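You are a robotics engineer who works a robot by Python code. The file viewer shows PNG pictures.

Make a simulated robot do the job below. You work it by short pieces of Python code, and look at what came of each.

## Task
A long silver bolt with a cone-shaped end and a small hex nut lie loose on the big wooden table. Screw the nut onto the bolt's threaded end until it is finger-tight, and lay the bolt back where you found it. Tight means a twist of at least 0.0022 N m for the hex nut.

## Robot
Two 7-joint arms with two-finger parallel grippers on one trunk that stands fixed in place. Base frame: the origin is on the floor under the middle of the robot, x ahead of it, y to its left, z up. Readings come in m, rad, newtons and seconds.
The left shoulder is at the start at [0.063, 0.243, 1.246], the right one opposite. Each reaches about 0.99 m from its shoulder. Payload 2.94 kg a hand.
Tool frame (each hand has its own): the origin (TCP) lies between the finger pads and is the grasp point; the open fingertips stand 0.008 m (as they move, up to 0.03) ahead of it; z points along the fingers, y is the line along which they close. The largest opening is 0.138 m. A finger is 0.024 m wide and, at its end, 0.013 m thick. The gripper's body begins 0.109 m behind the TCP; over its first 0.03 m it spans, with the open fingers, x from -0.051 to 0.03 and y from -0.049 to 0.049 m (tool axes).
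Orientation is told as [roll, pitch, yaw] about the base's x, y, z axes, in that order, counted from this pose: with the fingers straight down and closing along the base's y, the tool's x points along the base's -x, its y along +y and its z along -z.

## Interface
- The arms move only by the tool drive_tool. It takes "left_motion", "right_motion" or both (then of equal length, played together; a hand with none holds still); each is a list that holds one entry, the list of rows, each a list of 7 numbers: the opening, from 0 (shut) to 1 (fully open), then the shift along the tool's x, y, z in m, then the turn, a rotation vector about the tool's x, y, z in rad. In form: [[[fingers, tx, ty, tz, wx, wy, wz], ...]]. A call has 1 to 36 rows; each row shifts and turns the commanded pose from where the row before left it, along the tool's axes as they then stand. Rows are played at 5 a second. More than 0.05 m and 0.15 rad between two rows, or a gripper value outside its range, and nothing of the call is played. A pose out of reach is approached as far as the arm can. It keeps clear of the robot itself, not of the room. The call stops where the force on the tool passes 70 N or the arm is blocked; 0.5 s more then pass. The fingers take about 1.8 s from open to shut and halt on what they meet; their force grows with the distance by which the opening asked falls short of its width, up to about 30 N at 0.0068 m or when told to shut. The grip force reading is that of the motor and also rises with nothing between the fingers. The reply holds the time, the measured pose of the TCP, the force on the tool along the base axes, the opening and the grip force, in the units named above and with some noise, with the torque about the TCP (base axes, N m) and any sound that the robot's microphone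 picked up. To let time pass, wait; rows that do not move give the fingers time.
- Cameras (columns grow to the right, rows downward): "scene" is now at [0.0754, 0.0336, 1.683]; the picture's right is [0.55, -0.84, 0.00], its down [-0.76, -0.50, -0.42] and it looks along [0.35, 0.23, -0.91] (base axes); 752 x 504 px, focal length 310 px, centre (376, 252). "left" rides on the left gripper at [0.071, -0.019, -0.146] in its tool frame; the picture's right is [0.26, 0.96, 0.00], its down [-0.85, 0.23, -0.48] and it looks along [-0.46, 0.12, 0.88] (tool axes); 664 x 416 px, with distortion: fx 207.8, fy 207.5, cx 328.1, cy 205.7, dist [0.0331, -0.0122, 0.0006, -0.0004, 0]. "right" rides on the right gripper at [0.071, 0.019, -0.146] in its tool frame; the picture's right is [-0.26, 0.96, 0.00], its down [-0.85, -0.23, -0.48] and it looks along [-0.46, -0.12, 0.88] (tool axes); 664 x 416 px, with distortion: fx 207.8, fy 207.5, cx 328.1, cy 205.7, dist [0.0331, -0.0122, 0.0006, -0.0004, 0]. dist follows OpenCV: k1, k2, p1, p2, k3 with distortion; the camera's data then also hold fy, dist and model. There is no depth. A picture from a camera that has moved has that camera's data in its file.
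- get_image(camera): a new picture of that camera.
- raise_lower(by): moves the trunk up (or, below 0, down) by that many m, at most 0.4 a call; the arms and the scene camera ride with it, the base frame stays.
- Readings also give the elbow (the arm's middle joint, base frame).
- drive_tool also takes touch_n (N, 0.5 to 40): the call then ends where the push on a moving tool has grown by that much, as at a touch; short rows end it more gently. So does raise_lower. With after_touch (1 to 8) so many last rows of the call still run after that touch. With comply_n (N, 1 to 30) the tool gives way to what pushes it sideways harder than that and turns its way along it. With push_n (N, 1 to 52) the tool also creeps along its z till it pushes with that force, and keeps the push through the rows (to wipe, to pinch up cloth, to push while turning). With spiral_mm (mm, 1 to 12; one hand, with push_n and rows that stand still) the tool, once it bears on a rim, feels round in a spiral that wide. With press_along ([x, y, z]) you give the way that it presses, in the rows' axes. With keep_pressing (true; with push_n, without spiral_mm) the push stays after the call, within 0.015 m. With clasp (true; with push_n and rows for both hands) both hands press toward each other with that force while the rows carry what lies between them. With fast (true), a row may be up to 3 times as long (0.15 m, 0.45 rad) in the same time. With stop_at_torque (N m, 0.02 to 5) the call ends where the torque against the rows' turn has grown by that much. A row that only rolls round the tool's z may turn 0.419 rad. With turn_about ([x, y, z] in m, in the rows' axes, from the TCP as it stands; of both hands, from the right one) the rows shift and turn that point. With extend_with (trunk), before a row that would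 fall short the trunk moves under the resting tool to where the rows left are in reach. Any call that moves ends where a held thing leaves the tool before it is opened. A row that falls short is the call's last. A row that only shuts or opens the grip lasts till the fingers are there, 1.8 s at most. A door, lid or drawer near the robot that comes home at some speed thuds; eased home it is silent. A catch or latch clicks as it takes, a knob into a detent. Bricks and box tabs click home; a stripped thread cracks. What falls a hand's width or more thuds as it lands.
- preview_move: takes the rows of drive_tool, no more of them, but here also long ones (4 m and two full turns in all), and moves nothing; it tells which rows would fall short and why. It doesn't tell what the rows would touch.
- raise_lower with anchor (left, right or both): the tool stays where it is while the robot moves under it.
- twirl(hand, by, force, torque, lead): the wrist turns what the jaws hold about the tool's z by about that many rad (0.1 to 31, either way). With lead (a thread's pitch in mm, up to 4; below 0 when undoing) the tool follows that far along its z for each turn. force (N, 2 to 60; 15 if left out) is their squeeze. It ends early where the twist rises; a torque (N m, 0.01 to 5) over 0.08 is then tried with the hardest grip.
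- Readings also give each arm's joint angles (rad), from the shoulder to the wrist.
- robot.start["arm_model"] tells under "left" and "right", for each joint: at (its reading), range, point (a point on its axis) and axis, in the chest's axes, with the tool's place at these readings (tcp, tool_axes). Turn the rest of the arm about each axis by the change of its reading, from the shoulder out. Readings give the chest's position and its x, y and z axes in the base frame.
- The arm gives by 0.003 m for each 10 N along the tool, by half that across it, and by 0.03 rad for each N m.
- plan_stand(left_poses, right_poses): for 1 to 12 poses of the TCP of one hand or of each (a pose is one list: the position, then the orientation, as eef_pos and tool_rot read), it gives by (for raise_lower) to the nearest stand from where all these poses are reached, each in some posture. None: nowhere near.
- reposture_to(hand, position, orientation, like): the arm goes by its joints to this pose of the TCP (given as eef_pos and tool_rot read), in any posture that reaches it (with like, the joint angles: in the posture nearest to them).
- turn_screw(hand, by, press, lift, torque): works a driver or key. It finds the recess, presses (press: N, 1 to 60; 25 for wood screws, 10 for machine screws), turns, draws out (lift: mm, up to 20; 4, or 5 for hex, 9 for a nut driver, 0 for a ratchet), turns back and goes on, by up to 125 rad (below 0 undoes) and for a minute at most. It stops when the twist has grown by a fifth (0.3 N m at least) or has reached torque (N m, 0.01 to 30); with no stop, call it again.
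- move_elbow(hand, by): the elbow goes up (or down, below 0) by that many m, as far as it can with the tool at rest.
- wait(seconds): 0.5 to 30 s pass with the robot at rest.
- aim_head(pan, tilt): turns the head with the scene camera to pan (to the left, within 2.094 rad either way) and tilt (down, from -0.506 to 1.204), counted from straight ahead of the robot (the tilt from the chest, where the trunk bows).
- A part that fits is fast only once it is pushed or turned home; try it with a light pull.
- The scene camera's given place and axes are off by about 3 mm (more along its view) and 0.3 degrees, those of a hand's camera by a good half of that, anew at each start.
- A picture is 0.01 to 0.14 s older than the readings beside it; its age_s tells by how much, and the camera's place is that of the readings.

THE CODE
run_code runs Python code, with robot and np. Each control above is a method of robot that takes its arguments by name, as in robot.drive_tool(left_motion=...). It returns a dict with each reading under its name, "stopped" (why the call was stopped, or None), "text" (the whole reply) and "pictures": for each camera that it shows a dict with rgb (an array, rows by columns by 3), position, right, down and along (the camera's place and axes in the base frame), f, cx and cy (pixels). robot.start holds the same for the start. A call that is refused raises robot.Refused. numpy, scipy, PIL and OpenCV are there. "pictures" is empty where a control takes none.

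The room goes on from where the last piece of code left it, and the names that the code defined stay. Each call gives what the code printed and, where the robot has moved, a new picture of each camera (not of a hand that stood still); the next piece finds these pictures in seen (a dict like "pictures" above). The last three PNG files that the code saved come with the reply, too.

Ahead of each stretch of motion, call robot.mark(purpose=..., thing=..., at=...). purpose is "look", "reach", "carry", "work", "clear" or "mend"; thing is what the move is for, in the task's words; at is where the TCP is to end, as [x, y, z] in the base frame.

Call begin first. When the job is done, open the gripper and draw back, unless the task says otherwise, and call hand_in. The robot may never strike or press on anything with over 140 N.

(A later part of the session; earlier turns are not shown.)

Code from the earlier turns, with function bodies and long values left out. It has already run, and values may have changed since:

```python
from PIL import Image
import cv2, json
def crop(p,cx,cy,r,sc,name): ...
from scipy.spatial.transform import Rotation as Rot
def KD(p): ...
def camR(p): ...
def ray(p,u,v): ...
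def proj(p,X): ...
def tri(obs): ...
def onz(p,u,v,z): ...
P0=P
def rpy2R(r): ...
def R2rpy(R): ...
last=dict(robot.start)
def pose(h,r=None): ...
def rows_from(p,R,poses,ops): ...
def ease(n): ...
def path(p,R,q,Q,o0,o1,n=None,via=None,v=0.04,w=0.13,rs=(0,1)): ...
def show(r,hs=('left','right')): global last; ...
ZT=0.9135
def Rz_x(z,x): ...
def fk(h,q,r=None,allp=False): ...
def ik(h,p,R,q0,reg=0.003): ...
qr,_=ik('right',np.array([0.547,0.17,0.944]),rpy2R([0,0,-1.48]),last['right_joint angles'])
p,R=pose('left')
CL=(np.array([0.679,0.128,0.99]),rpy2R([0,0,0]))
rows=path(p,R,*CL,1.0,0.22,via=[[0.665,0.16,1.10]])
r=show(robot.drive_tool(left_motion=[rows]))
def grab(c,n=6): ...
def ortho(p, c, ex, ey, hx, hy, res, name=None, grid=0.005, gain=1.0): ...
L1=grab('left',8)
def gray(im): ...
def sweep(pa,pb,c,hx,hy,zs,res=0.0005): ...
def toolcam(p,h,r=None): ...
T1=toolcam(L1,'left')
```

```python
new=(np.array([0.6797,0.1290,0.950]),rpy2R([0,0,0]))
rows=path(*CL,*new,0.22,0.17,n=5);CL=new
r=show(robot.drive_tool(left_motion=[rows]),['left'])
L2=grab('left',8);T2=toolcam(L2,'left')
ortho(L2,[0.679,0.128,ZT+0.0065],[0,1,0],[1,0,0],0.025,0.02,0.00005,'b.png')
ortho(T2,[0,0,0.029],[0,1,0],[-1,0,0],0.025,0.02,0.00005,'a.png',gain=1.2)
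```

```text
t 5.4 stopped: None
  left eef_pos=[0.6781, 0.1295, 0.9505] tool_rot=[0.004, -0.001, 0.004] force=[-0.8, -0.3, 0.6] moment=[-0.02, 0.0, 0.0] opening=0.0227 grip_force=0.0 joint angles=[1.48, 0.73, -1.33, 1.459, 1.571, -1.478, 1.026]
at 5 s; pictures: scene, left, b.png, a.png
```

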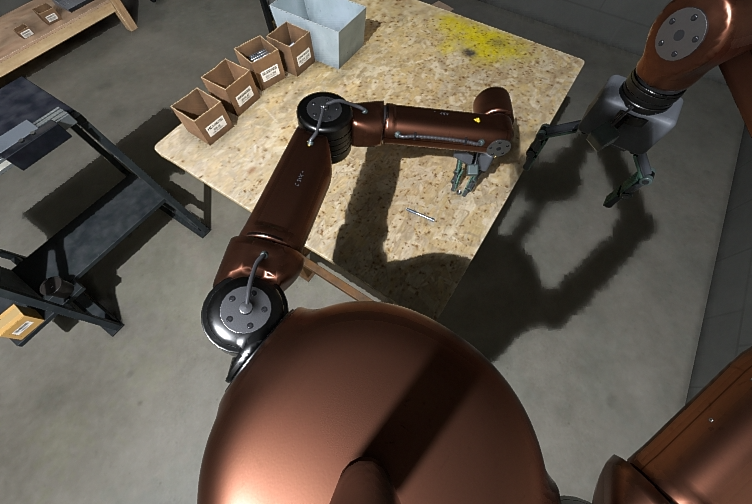

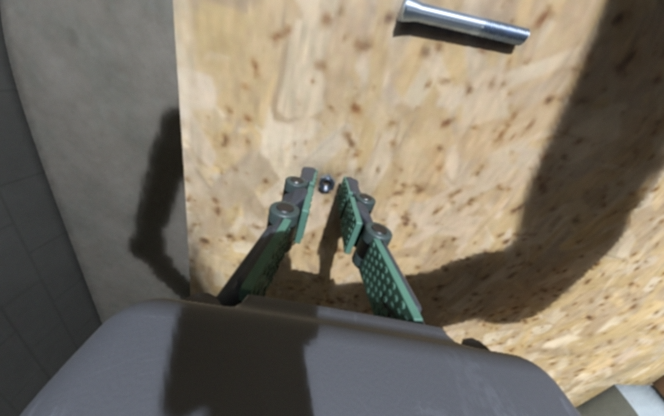

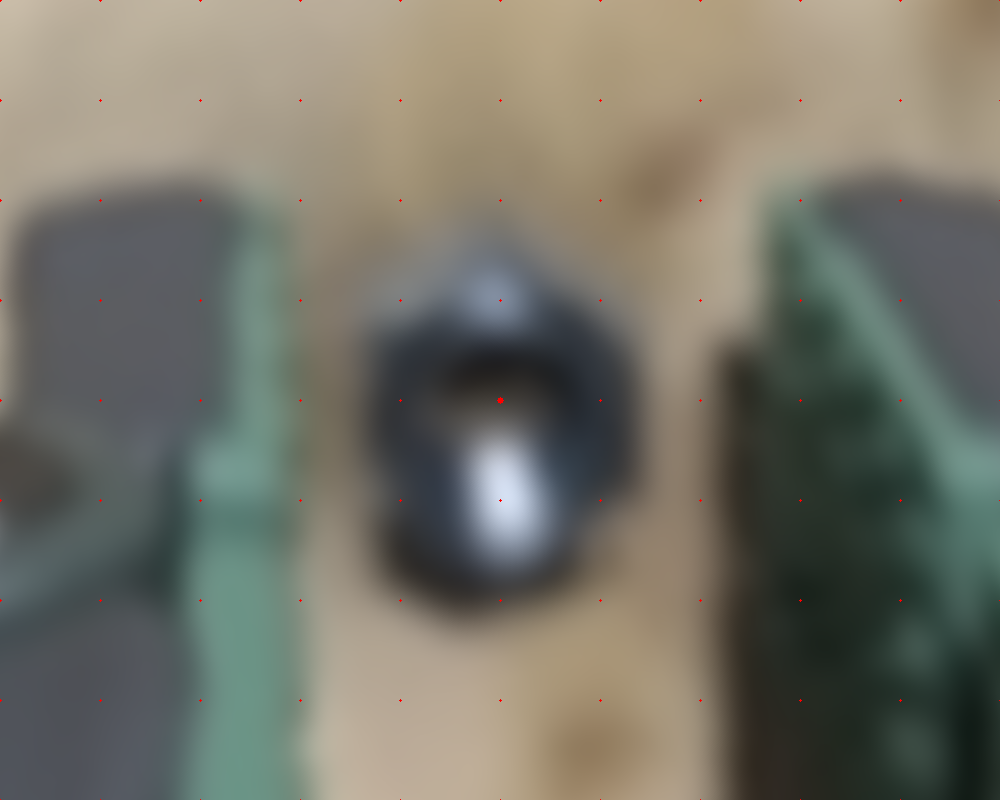

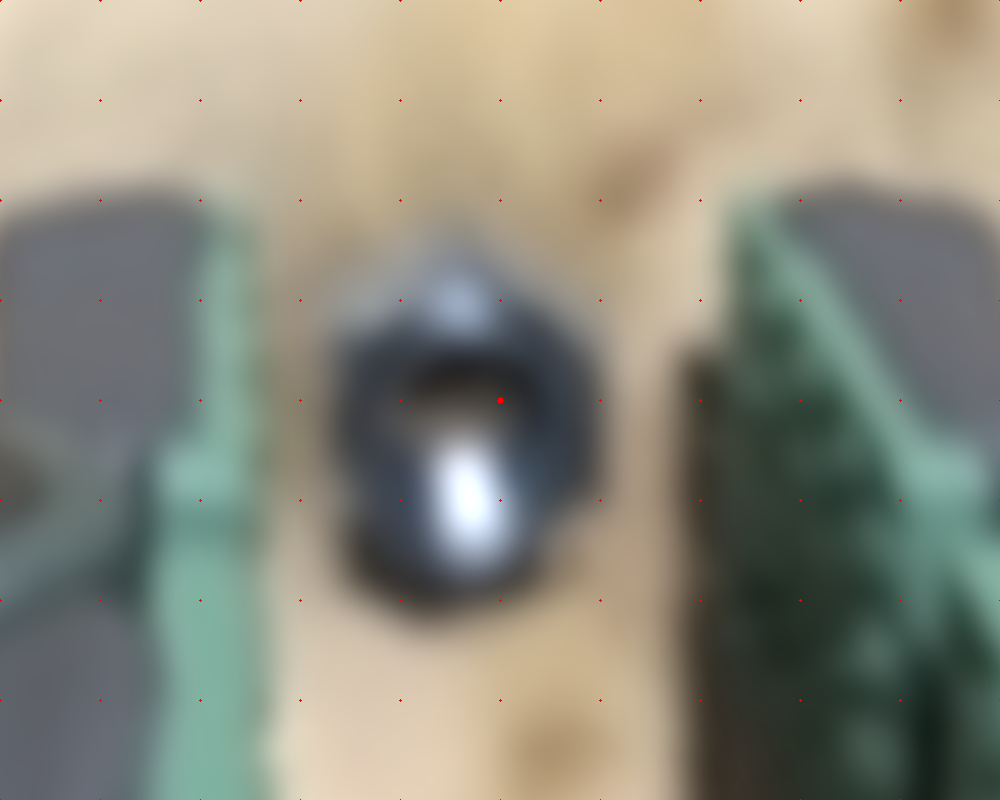

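```python
print(T2['position'],T2['right'],T2['down'],T2['along'])
for i in range(6):
    g=robot.get_image(camera='left');p=g['pictures']['left']
    print([k for k in g.keys()] if i==0 else '',p['position'],p['along'])
print(g['text'])
crop(L2,328,185,45,10,'a.png')
```

```text
[ 0.0696 -0.0189 -0.1472] [0.2611 0.9654 0.0008] [-0.8485  0.2299 -0.4766] [-0.4602  0.1238  0.8791]
['stopped', 'text', 'taken', 'pictures'] [0.6084 0.1097 1.0976] [ 0.4606  0.1292 -0.8781]
 [0.6084 0.1097 1.0976] [ 0.4606  0.1292 -0.8781]
 [0.6084 0.1097 1.0976] [ 0.4606  0.1292 -0.8781]
 [0.6084 0.1097 1.0976] [ 0.4606  0.1292 -0.8781]
 [0.6084 0.1097 1.0976] [ 0.4606  0.1292 -0.8781]
 [0.6084 0.1097 1.0976] [ 0.4606  0.1292 -0.8781]
taken
at 5 s; pictures: a.png
```

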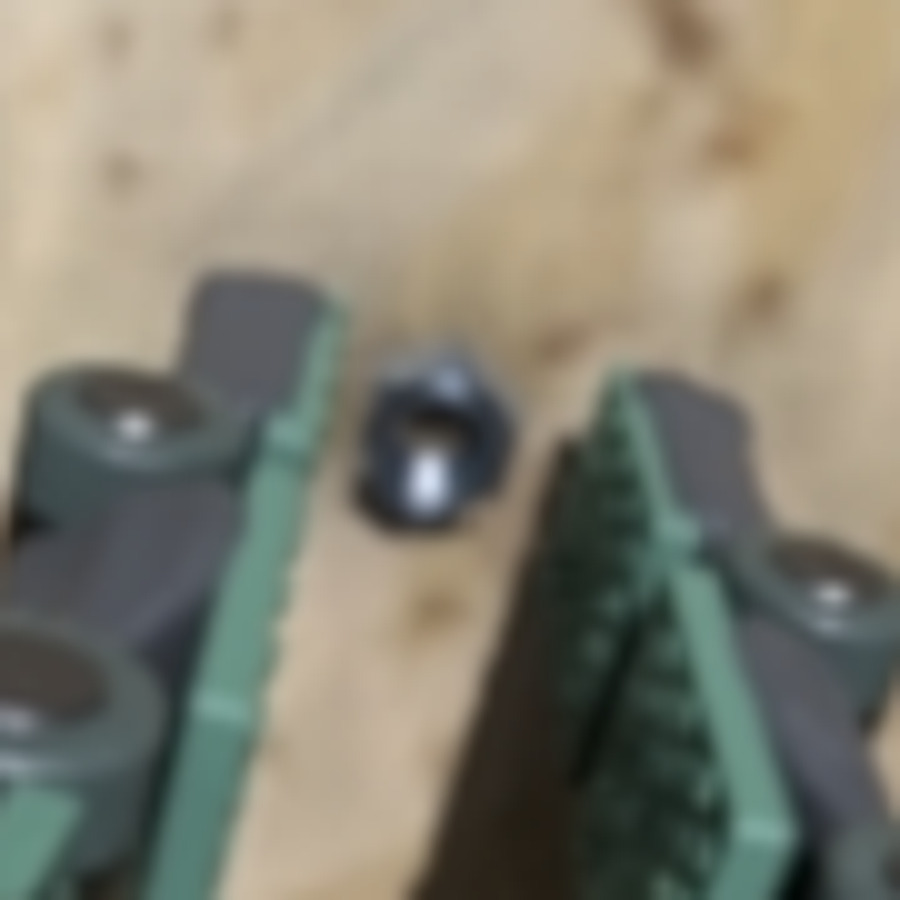

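```python
NOM={'left':dict(position=np.array([0.071,-0.019,-0.146]),right=np.array([0.2615,0.9652,0]),down=np.array([-0.8483,0.2299,-0.477]),along=np.array([-0.4604,0.1247,0.8789])),
     'right':dict(position=np.array([0.071,0.019,-0.146]),right=np.array([-0.2615,0.9652,0]),down=np.array([-0.8483,-0.2299,-0.477]),along=np.array([-0.4604,-0.1247,0.8789]))}
def intool(p,h): return {**p,**NOM[h]}
def fromtcp(p,h,t,R):
    q=dict(p);q['position']=t+R@NOM[h]['position']
    for k in('right','down','along'):q[k]=R@NOM[h][k]
    return q
def match(pa,pb,c,z,h=0.014,res=0.0004,m=14):
    a=gray(ortho(pa,[c[0],c[1],z],[0,1,0],[1,0,0],h+m*res,h+m*res,res,grid=0));b=gray(ortho(pb,[c[0],c[1],z],[0,1,0],[1,0,0],h+m*res,h+m*res,res,grid=0))
    M=cv2.matchTemplate(a,b[m:-m,m:-m],cv2.TM_CCOEFF_NORMED);M2=cv2.resize(M,None,fx=9,fy=9,interpolation=cv2.INTER_CUBIC)
    i,j=np.unravel_index(M2.argmax(),M2.shape);return float(M2.max()),((i-4)/9-m)*res,((j-4)/9-m)*res
L1t=fromtcp(L1,'left',np.array([0.6791,0.1271,0.9909]),rpy2R([-0.002,0.005,0.003]))
L2t=fromtcp(L2,'left',*pose('left'))
L0t=fromtcp(P0['left'],'left',*pose('left',robot.start));R0t=fromtcp(P0['right'],'right',*pose('right',robot.start))
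for c in [(0.6,0.04),(0.6,0.12),(0.6,0.2),(0.68,0.04),(0.68,0.22),(0.76,0.25),(0.76,0.03)]:
    print(c,*[ (np.array(match(a,b,c,ZT))*[1,1e3,1e3]).round(2) for a,b in[(L1,L2),(L1t,L2t),(P0['left'],L1),(L0t,L1t),(P0['right'],L1),(R0t,L1t)]])
```

```text
(0.6, 0.04) [ 1.   -0.22  0.62] [ 1.    0.58 -1.02] [ 0.94  1.64 -1.11] [0.95 0.71 0.98] [ 0.93 -1.42 -1.02] [ 0.94 -2.67  3.07]
(0.6, 0.12) [ 1.   -0.22  0.22] [ 1.    0.67 -0.36] [ 0.98  1.38 -0.22] [0.98 0.62 1.07] [ 0.97 -1.29 -0.53] [ 0.97 -2.58  3.33]
(0.6, 0.2) [ 1.   -0.18 -0.09] [1.   0.8  0.27] [0.99 1.33 0.18] [0.99 0.62 0.98] [ 0.98 -0.58 -0.13] [ 0.98 -2.18  3.33]
(0.68, 0.04) [ 1.   -0.62  0.62] [ 1.    1.11 -1.11] [ 0.97  1.78 -1.02] [0.98 0.58 0.98] [ 0.96 -1.64 -0.98] [ 0.96 -3.02  3.33]
(0.68, 0.22) [ 1.   -0.44 -0.13] [1.   1.42 0.27] [ 0.24 -4.62  0.98] [ 0.24 -5.73  1.47] [ 0.96 -0.53 -0.53] [ 0.96 -2.22  3.11]
(0.76, 0.25) [0.6  2.93 3.87] [0.63 4.22 3.02] [0.33 1.73 2.89] [0.33 0.27 3.33] [0.68 3.78 5.73] [ 0.22 -1.91  5.73]
(0.76, 0.03) [ 1.   -1.07  0.58] [ 1.    1.78 -1.33] [ 0.96  2.53 -0.93] [0.97 0.71 0.76] [ 0.95 -1.73 -1.69] [ 0.94 -3.16  2.62]
at 5 s; pictures: none, as the robot has not moved
```

```python
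T2=intool(L2,'left')
ortho(T2,[0,0,0.030],[0,1,0],[-1,0,0],0.025,0.02,0.00005,'a.png',gain=1.2)
ortho(intool(L1,'left'),[0,0,0.030],[0,1,0],[-1,0,0],0.025,0.02,0.00005,'b.png',gain=1.2)
def campose(p,h):
    R=camR(p)@np.linalg.inv(camR(NOM[h]));R=Rot.from_matrix(R).as_matrix();return p['position']-R@NOM[h]['position'],R
for p,h in[(P0['left'],'left'),(P0['right'],'right'),(L1,'left'),(L2,'left')]:
    t,R=campose(p,h);print(t,R2rpy(R))
```

```text
[0.5774 0.4087 1.2303] [-0.0008  0.0025 -0.0002]
[ 0.5658 -0.0651  1.2296] [ 0.0016  0.0032 -0.0019]
[0.6795 0.1278 0.9896] [-0.0015  0.0047  0.0033]
[0.6794 0.1294 0.9517] [ 0.0032 -0.0008  0.0036]
at 5 s; pictures: a.png, b.png
```

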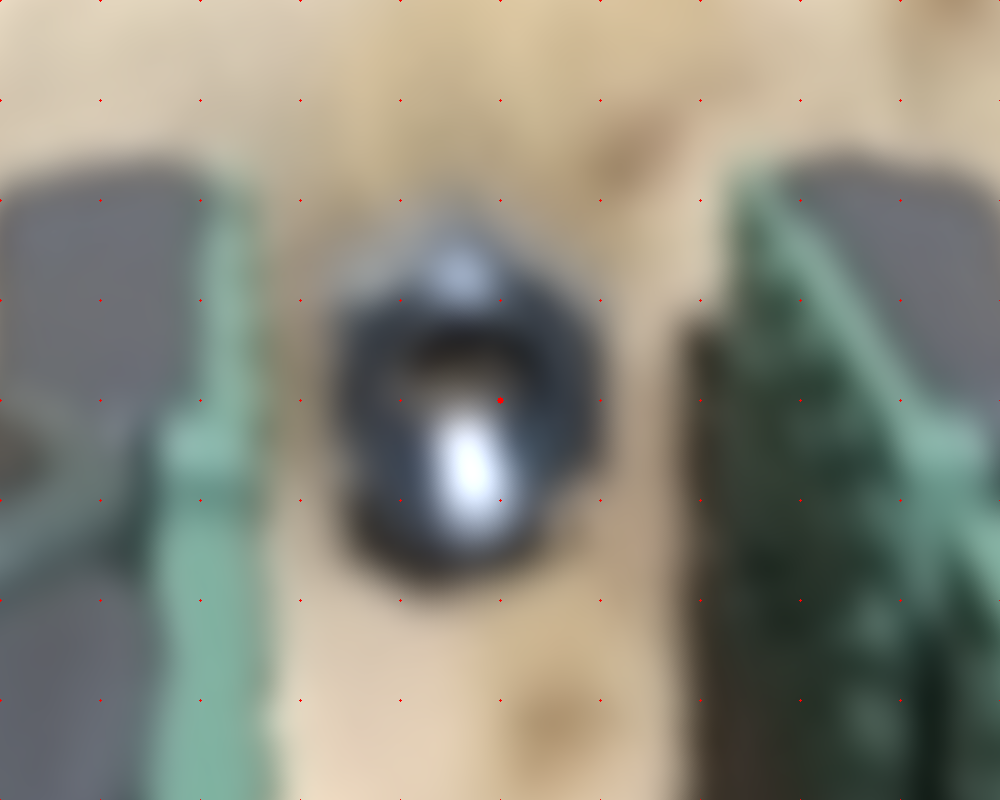

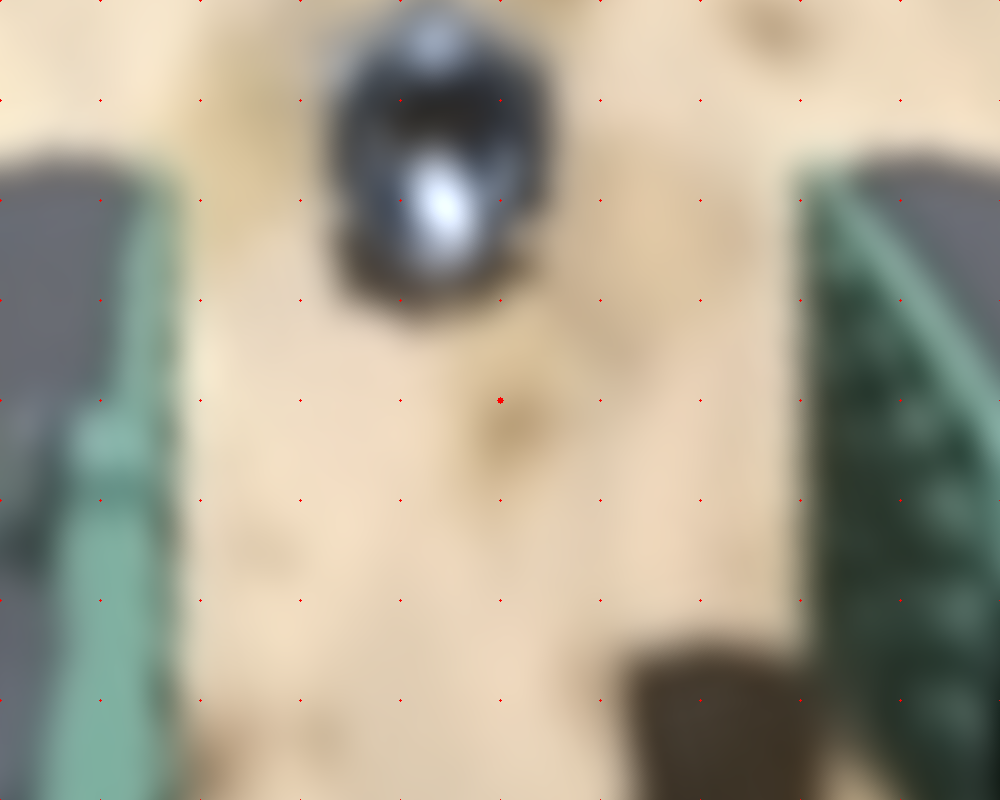

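```python
o=0.17
rows=[[o,-0.0002,-0.0006,0.0025,0,0,0],[o,-0.0002,-0.0006,0.002,0,0,0],[o,0,0,0.001,0,0,0]]+[[o,0,0,0.0007,0,0,0]]*10
r=show(robot.drive_tool(left_motion=[rows],touch_n=2.5),['left']);print(r['text'][:400])
L3=grab('left',6);print(campose(L3,'left')[0])
ortho(intool(L3,'left'),[0,0,0.0235],[0,1,0],[-1,0,0],0.025,0.02,0.00005,'a.png',gain=1.2)
```

```text
t 8.4 stopped: None
  left eef_pos=[0.6798, 0.1279, 0.9398] tool_rot=[0.002, -0.001, 0.004] force=[0.4, -0.6, 0.2] moment=[-0.02, -0.02, 0.01] opening=0.0227 grip_force=0.1 joint angles=[1.464, 0.717, -1.335, 1.449, 1.557, -1.466, 1.025]
clock: 8.4
left_eef_pos: [0.6798, 0.1279, 0.9398]
left_tool_rot: [0.002, -0.001, 0.004]
left_force: [0.4, -0.6, 0.2]
left_moment: [-0.02, -0.02, 0.01]
left_opening: 0.0227
left_grip_force: 0.1
left_joint angles: [1.464, 0.717, -1.335, 1.449, 1.557, -1.466, 1.025]
left_elbow: [0.4174, 0.3708, 1.2327]
right_eef_pos: [0.5639, -0.0622, 1.231]
right_tool_rot: [0.001, 0.002, 0.0]
right_force: [0.0, -0.1
[0.6801 0.1286 0.939 ]
at 8 s; pictures: scene, left, a.png
```

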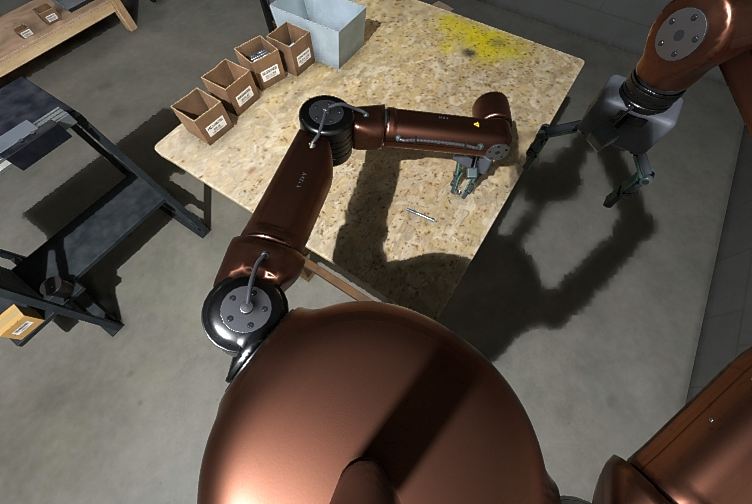

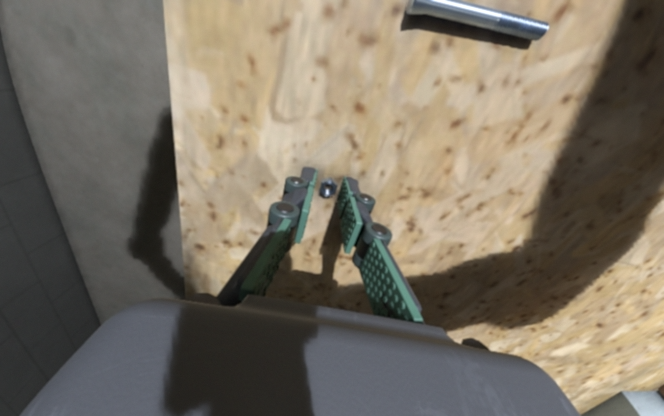

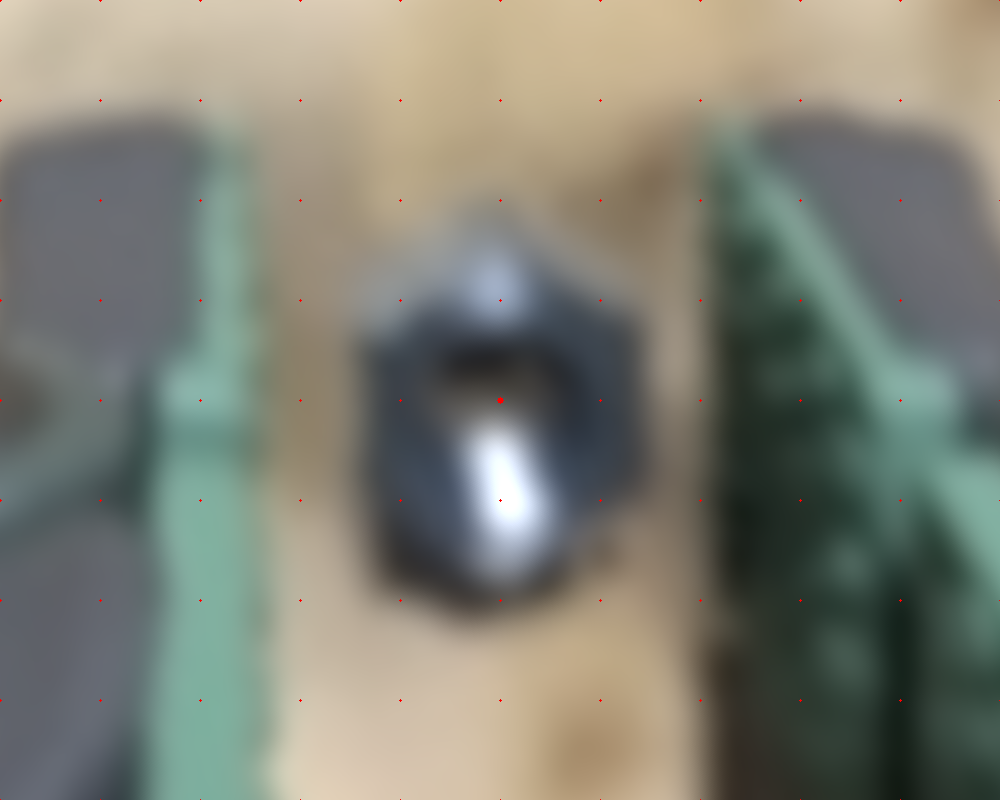

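```python
rows=[[o,0,0,0.0005,0,0,0]]*10
r=show(robot.drive_tool(left_motion=[rows],touch_n=2.5),['left']);print(r['text'][:200])
L4=grab('left',6);print(campose(L4,'left')[0])
ortho(intool(L4,'left'),[0,0,0.02],[0,1,0],[-1,0,0],0.025,0.02,0.00005,'a.png',gain=1.2)
```

```text
t 9.8 stopped: stopped in row 5 (left hand): the force on the tool changed by as much as was asked; the commanded pose now lies on the row's line, as far along as the tool got
  left eef_pos=[0.6801, 0.1278, 0.9396] tool_rot=[0.002, -0.001, 0.004] force=[0.0, 0.8, 1.4] moment=[-0.04, 0.01, -0.03] opening=0.0227 grip_force=0.1 joint angles=[1.464, 0.716, -1.333, 1.443, 1.557, -1.466, 1.021]
clock: 9.8
left_eef_pos: [0.6801, 0.1278, 0.9396]
left_tool_rot: [0.002, -0.001, 0.004]
left_force: [0.0, 0.8, 1.4]
left_moment: [-0.04, 0.01, -0.03]
left_opening: 0.0227
left_grip_force: 0.1
left_joi
[0.6805 0.1285 0.9388]
at 10 s; pictures: scene, a.png
```

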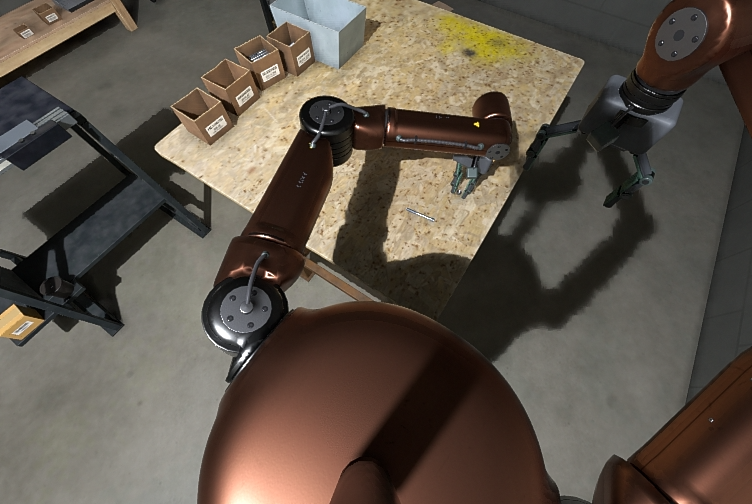

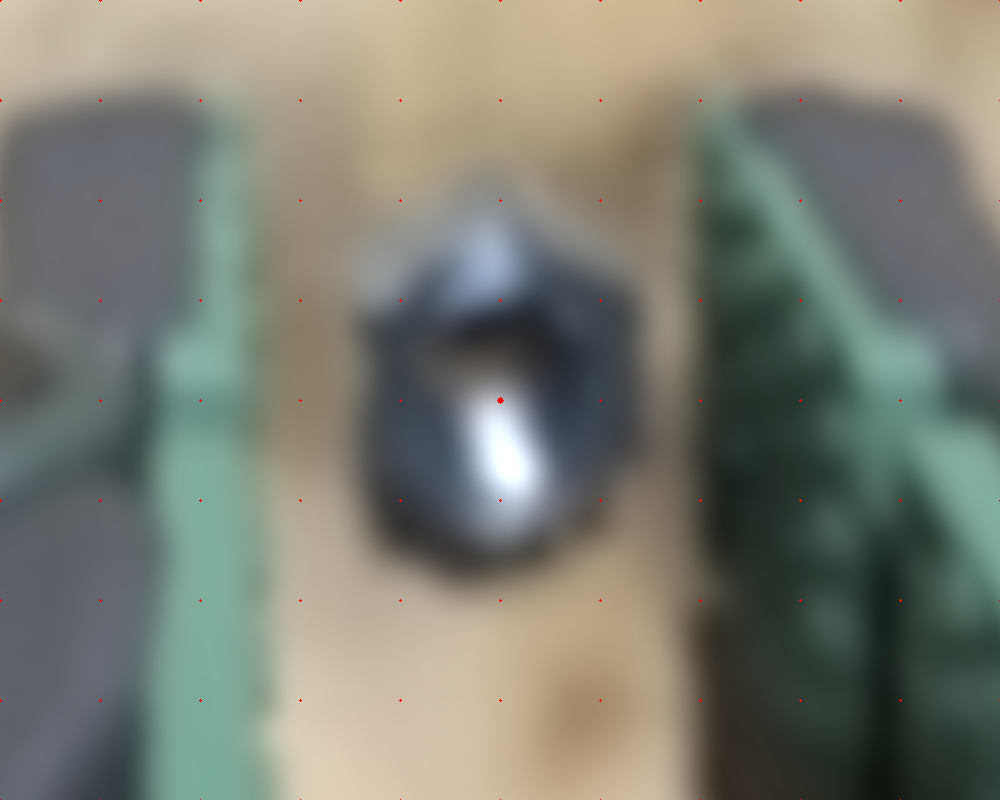

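```python
rows=[[0.15,-0.0005,0.0005,-0.0009,0,0,0],[0.12,0,0,0,0,0,0],[0.09,0,0,0,0,0,0],[0.0,0,0,0,0,0,0],[0.0,0,0,0,0,0,0]]
r=show(robot.drive_tool(left_motion=[rows]),['left']);print(r['text'][:300])
L5=grab('left',6);print(campose(L5,'left')[0])
ortho(intool(L5,'left'),[0,0,0.02],[0,1,0],[-1,0,0],0.025,0.02,0.00005,'a.png',gain=1.4)
crop(L5,328,205,60,8,'b.png')
```

```text
t 11.4 stopped: None
  left eef_pos=[0.6801, 0.1281, 0.9403] tool_rot=[0.002, 0.0, 0.002] force=[0.3, 0.4, 0.0] moment=[0.0, 0.02, -0.03] opening=0.0143 grip_force=30.1 joint angles=[1.464, 0.717, -1.333, 1.445, 1.559, -1.468, 1.021]
clock: 11.4
left_eef_pos: [0.6801, 0.1281, 0.9403]
left_tool_rot: [0.002, 0.0, 0.002]
left_force: [0.3, 0.4, 0.0]
left_mean force: [-0.2, 0.13, 0.25]
left_moment: [0.0, 0.02, -0.03]
left_opening: 0.0143
left_grip_force: 30.1
left_joint angles: [1.464, 0.717, -1.333, 1.445, 1.559, -1.468, 1.021]
left
[0.6815 0.1288 0.9391]
at 11 s; pictures: scene, left, a.png, b.png
```

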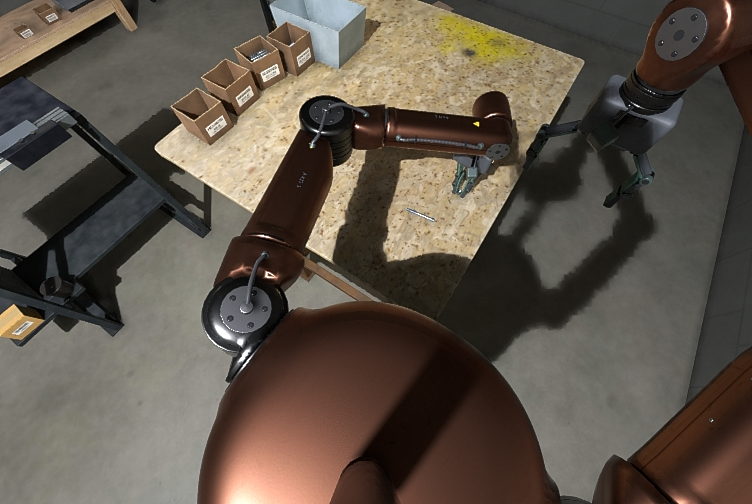

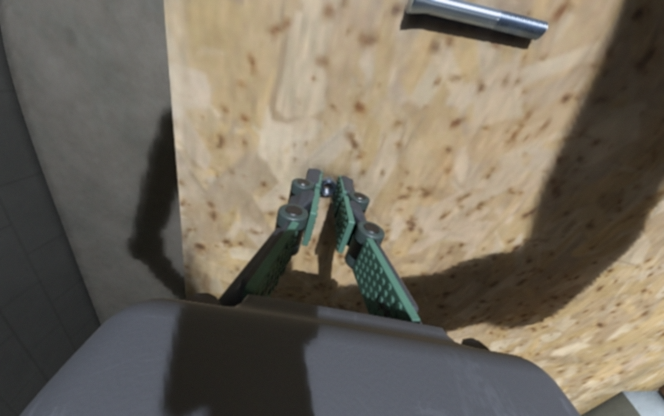

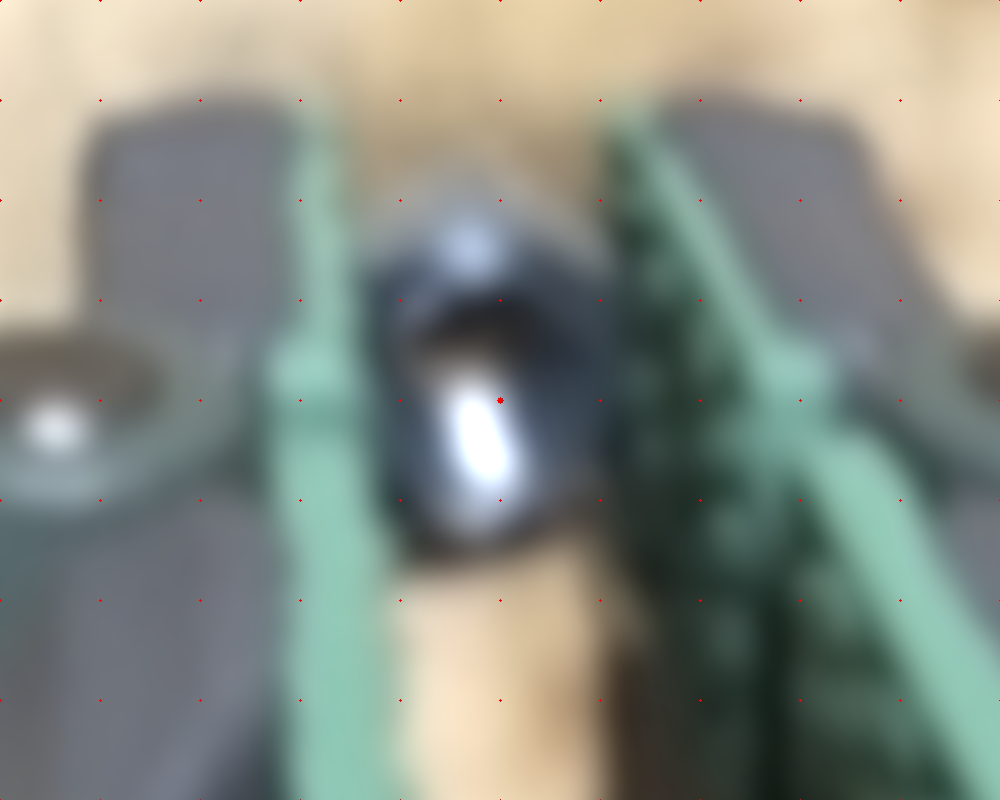

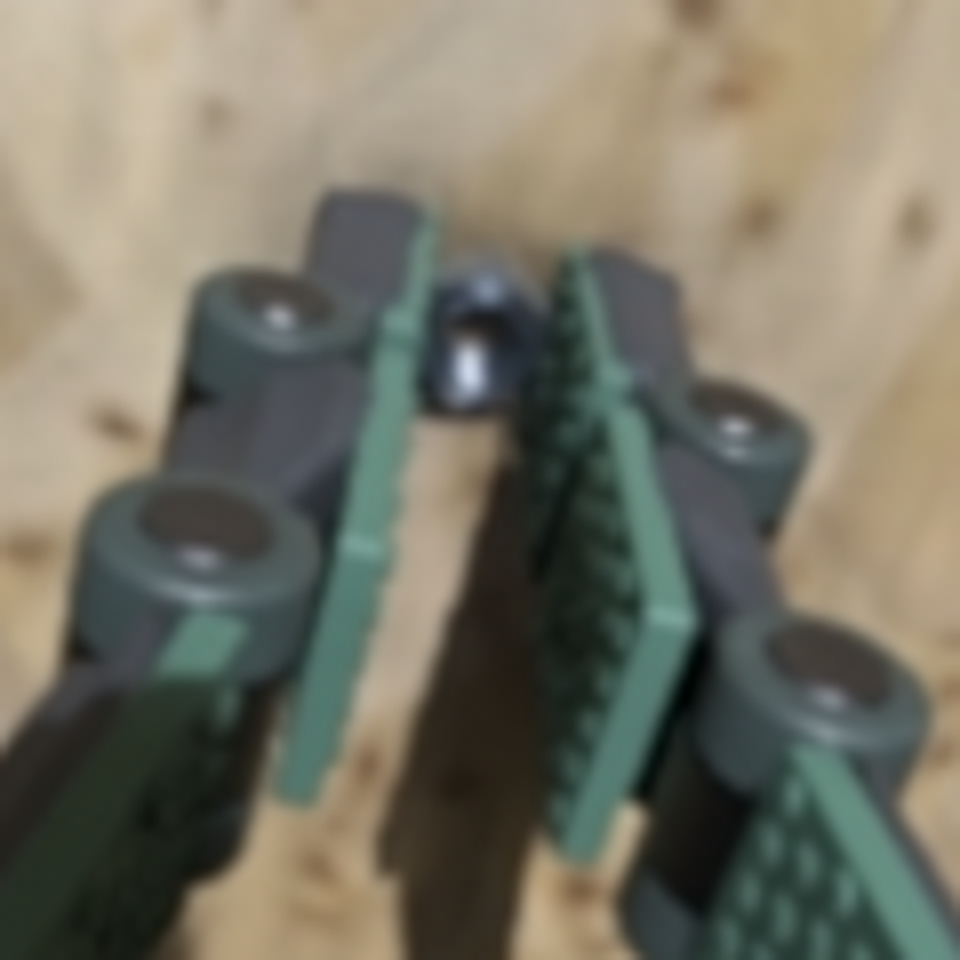

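```python
ang=np.radians(5.7);bd=np.array([-np.sin(ang),np.cos(ang),0]);bn=np.array([np.cos(ang),np.sin(ang),0])
BC=np.array([0.547,0.187,ZT+0.0052]);bt=bd*np.cos(0.021)+np.array([0,0,-0.021])
ims=[ortho(p,BC,bt,bn,0.055,0.012,0.0001,f't{i}.png') for i,p in enumerate([L1,L2,L5])]
Image.fromarray(np.vstack([np.array(Image.open(f't{i}.png')) for i in range(3)])).save('a.png')
import os
for i in range(3): os.remove(f't{i}.png')
RRg=rpy2R([0,0,ang-np.pi/2])
RRm=RRg@Rot.from_euler('y',np.radians(45)).as_matrix();print(RRm)
b=RRm[:,0]
RLm=Rz_x(-b,-RRm[:,2]);print(R2rpy(RLm),R2rpy(RRm))
PRm=np.array([0.545,0.22,1.075])
tipm=PRm+RRm@np.array([0.059,0,0.021])
PLw=tipm+b*0.125;print(tipm,PLw)
GB=BC-bd*0.0155;print(GB)
pl,Rl=pose('left');pr,Rr=pose('right')
CLn=(PLw,RLm);CRn=(np.array([GB[0],GB[1],0.975]),RRg)
lr=path(pl,Rl,*CLn,0,0,via=[pl+[0,0,0.14]],rs=(0.08,1),w=0.145);rr=path(pr,Rr,*CRn,1,0.19,via=[[0.55,0.15,1.14]],w=0.145)
print(len(lr),len(rr))
d=8;rr=[[1.,0,0,0,0,0,0]]*d+rr;lr=lr+[[0.,0,0,0,0,0,0]]*(len(rr)-len(lr));print(len(lr),len(rr))
print(robot.preview_move(left_motion=[lr],right_motion=[rr])['text'])
print(ik('left',*CLn,last['left_joint angles']),ik('right',PRm,RRm,qr))
```

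```text
[[-0.0702  0.9951 -0.0702]
 [ 0.7036  0.0993  0.7036]
 [ 0.7071  0.     -0.7071]]
[-0.      0.7854  1.6703] [ 0.      0.7854 -1.4713]
[0.5394 0.2763 1.1019] [0.5306 0.3642 1.1903]
[0.5485 0.1716 0.9187]
22 16
24 24
every row is in reach
(array([ 1.533 ,  1.7107, -1.2464,  1.6916,  2.5825, -1.3619,  1.9941]), np.float64(6.217446283704373e-05)) (array([ 1.3271,  0.3618, -0.8887,  1.2906, -1.4831,  1.1729, -0.646 ]), np.float64(3.1205900966705976e-05))
at 11 s; pictures: scene, a.png
```

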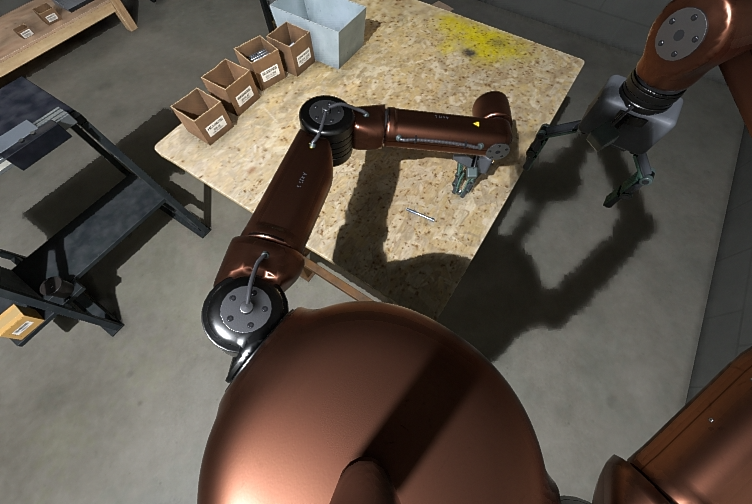

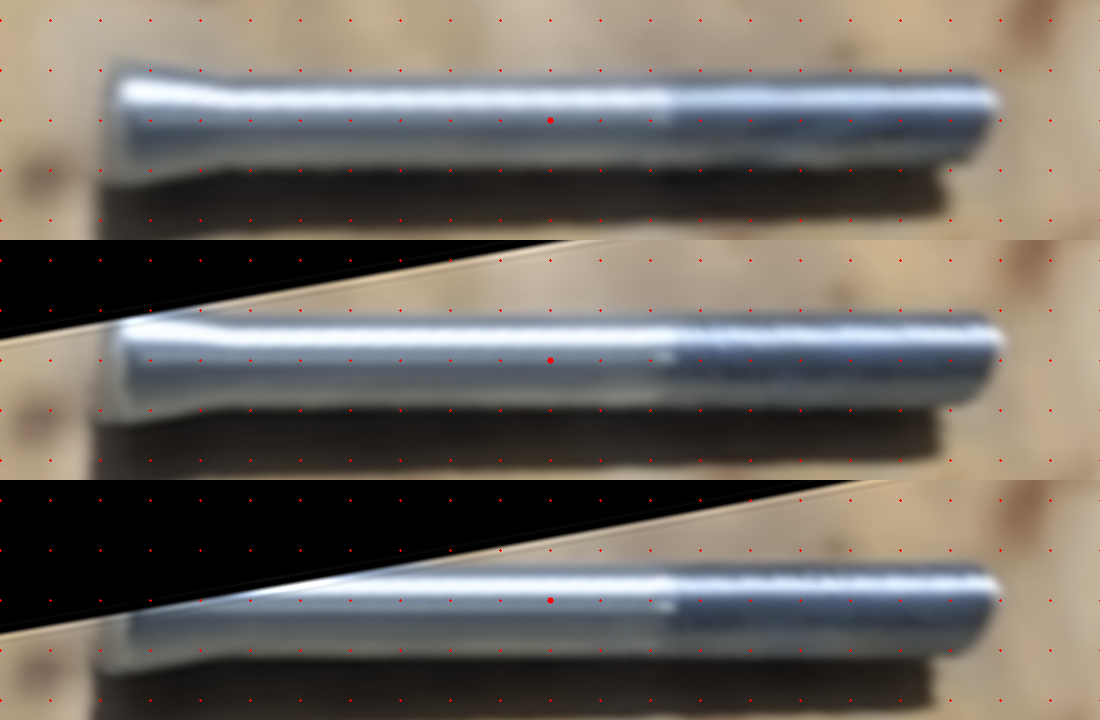

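```python
RRg=rpy2R([0,0,ang-np.pi/2])@Rot.from_euler('y',-0.02).as_matrix();print(RRg[:,0])
CRn=(np.array([GB[0],GB[1],0.975]),RRg)
rr=[[1.,0,0,0,0,0,0]]*d+path(pr,Rr,*CRn,1,0.19,via=[[0.55,0.15,1.14]],n=16)
robot.mark(purpose='reach',thing='bolt',at=[float(GB[0]),float(GB[1]),0.94])
r=show(robot.drive_tool(left_motion=[lr],right_motion=[rr]));CL=CLn;CR=CRn
print([l for l in r['text'].split('\n') if 'allow' in l or 'sound' in l])
R1=grab('right',6);L6=grab('left',6)
print(campose(R1,'right')[0],campose(L6,'left')[0])
ortho(R1,BC,bt,bn,0.06,0.03,0.0001,'a.png',gain=1.2)
ortho(intool(L6,'left'),[0,0,0.02],[0,1,0],[-1,0,0],0.025,0.02,0.00005,'b.png',gain=1.4)
```

```text
[-0.0993  0.9949 -0.02  ]
t 14.8 stopped: stopped in row 15 (left hand): the held thing left the tool; the commanded pose is now the measured one
  left eef_pos=[0.6027, 0.2538, 1.1247] tool_rot=[-0.171, 0.559, 1.088] force=[-0.1, -0.3, -0.4] moment=[0.04, 0.01, 0.0] opening=0.0 grip_force=22.1 joint angles=[1.41, 1.278, -1.025, 1.593, 2.218, -1.48, 1.815]
  right eef_pos=[0.5581, 0.0544, 1.1605] tool_rot=[-0.002, -0.004, -0.494] force=[-0.3, 0.1, -0.4] moment=[0.04, -0.03, -0.01] opening=0.0814 grip_force=0.1 joint angles=[1.895, 0.538, -1.34, 1.183, -1.276, 1.682, -1.592]
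["left joints allow a turn about the tool's z of: [5.061, -1.222]", "right joints allow a turn about the tool's z of: [5.061, -1.396]"]
[0.5593 0.056  1.1606] [0.6039 0.2536 1.1245]
at 15 s; pictures: scene, right, left, a.png, b.png
```

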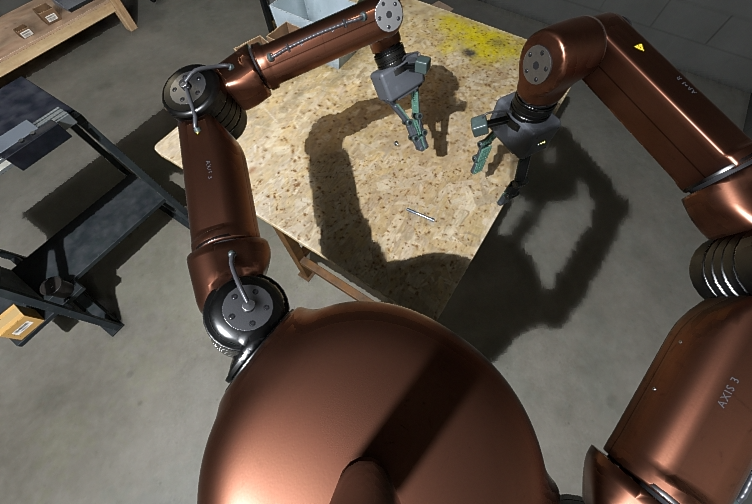

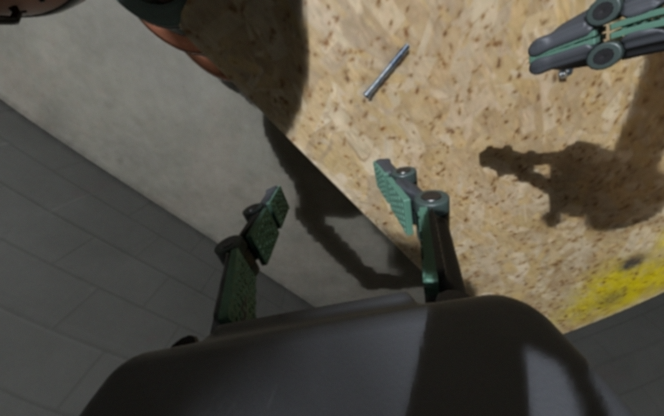

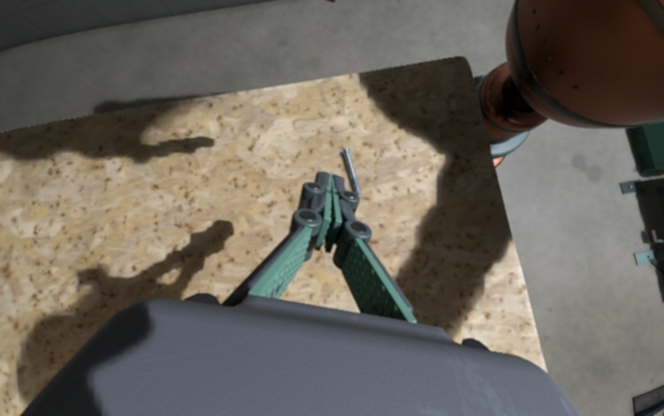

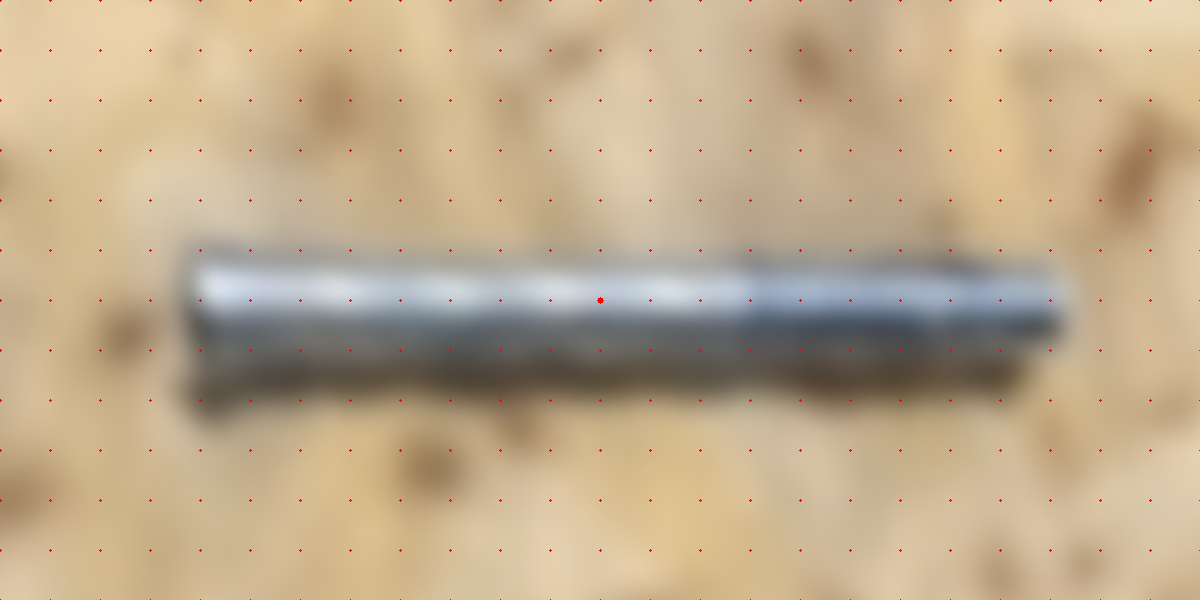

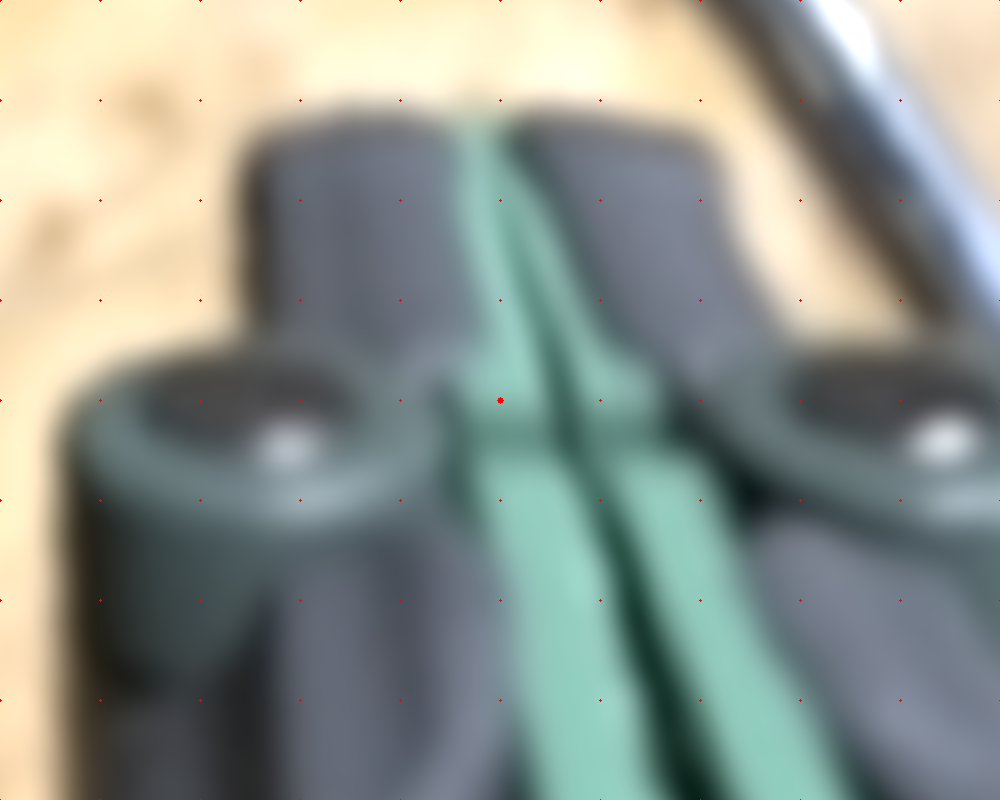

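```python
print(r['text'])
S1=grab('scene',6)
print(crop(S1,397,144,20,20,'a.png'),crop(R1,580,50,60,8,'b.png'),crop(L6,328,205,60,8,'c.png'))
print(onz(S1,396.5,143.5,ZT+0.004),onz(R1,565,74,ZT+0.004),onz(P0['scene'],458.5,191.8,ZT+0.004))
```

```text
clock: 14.8
left_eef_pos: [0.6027, 0.2538, 1.1247]
left_tool_rot: [-0.171, 0.559, 1.088]
left_force: [-0.1, -0.3, -0.4]
left_moment: [0.04, 0.01, 0.0]
left_opening: 0.0
left_grip_force: 22.1
left_joint angles: [1.41, 1.278, -1.025, 1.593, 2.218, -1.48, 1.815]
left_elbow: [0.2979, 0.5323, 1.2979]
right_eef_pos: [0.5581, 0.0544, 1.1605]
right_tool_rot: [-0.002, -0.004, -0.494]
right_force: [-0.3, 0.1, -0.4]
right_moment: [0.04, -0.03, -0.01]
right_opening: 0.0814
right_grip_force: 0.1
right_joint angles: [1.895, 0.538, -1.34, 1.183, -1.276, 1.682, -1.592]
right_elbow: [0.42, -0.2596, 1.3724]
left joints allow a turn about the tool's z of: [5.061, -1.222]
right joints allow a turn about the tool's z of: [5.061, -1.396]
trunk travel left (down, up): [-0.4, 0.334]
chest position: [0.0211, -0.0001, 1.2304]
chest axes: [[0.9984, -0.0002, -0.0566], [0.0003, 1.0, 0.0004], [0.0566, -0.0004, 0.9984]]
head pan, tilt: [0.583, 1.138]
heard: thud
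stopped in row 15 (left hand): the held thing left the tool; the commanded pose is now the measured one
(377, 124) (520, -10) (268, 145)
[0.731  0.3859 0.9175] [0.7432 0.3899 0.9175] [0.6714 0.1306 0.9175]
at 15 s; pictures: a.png, b.png, c.png
```

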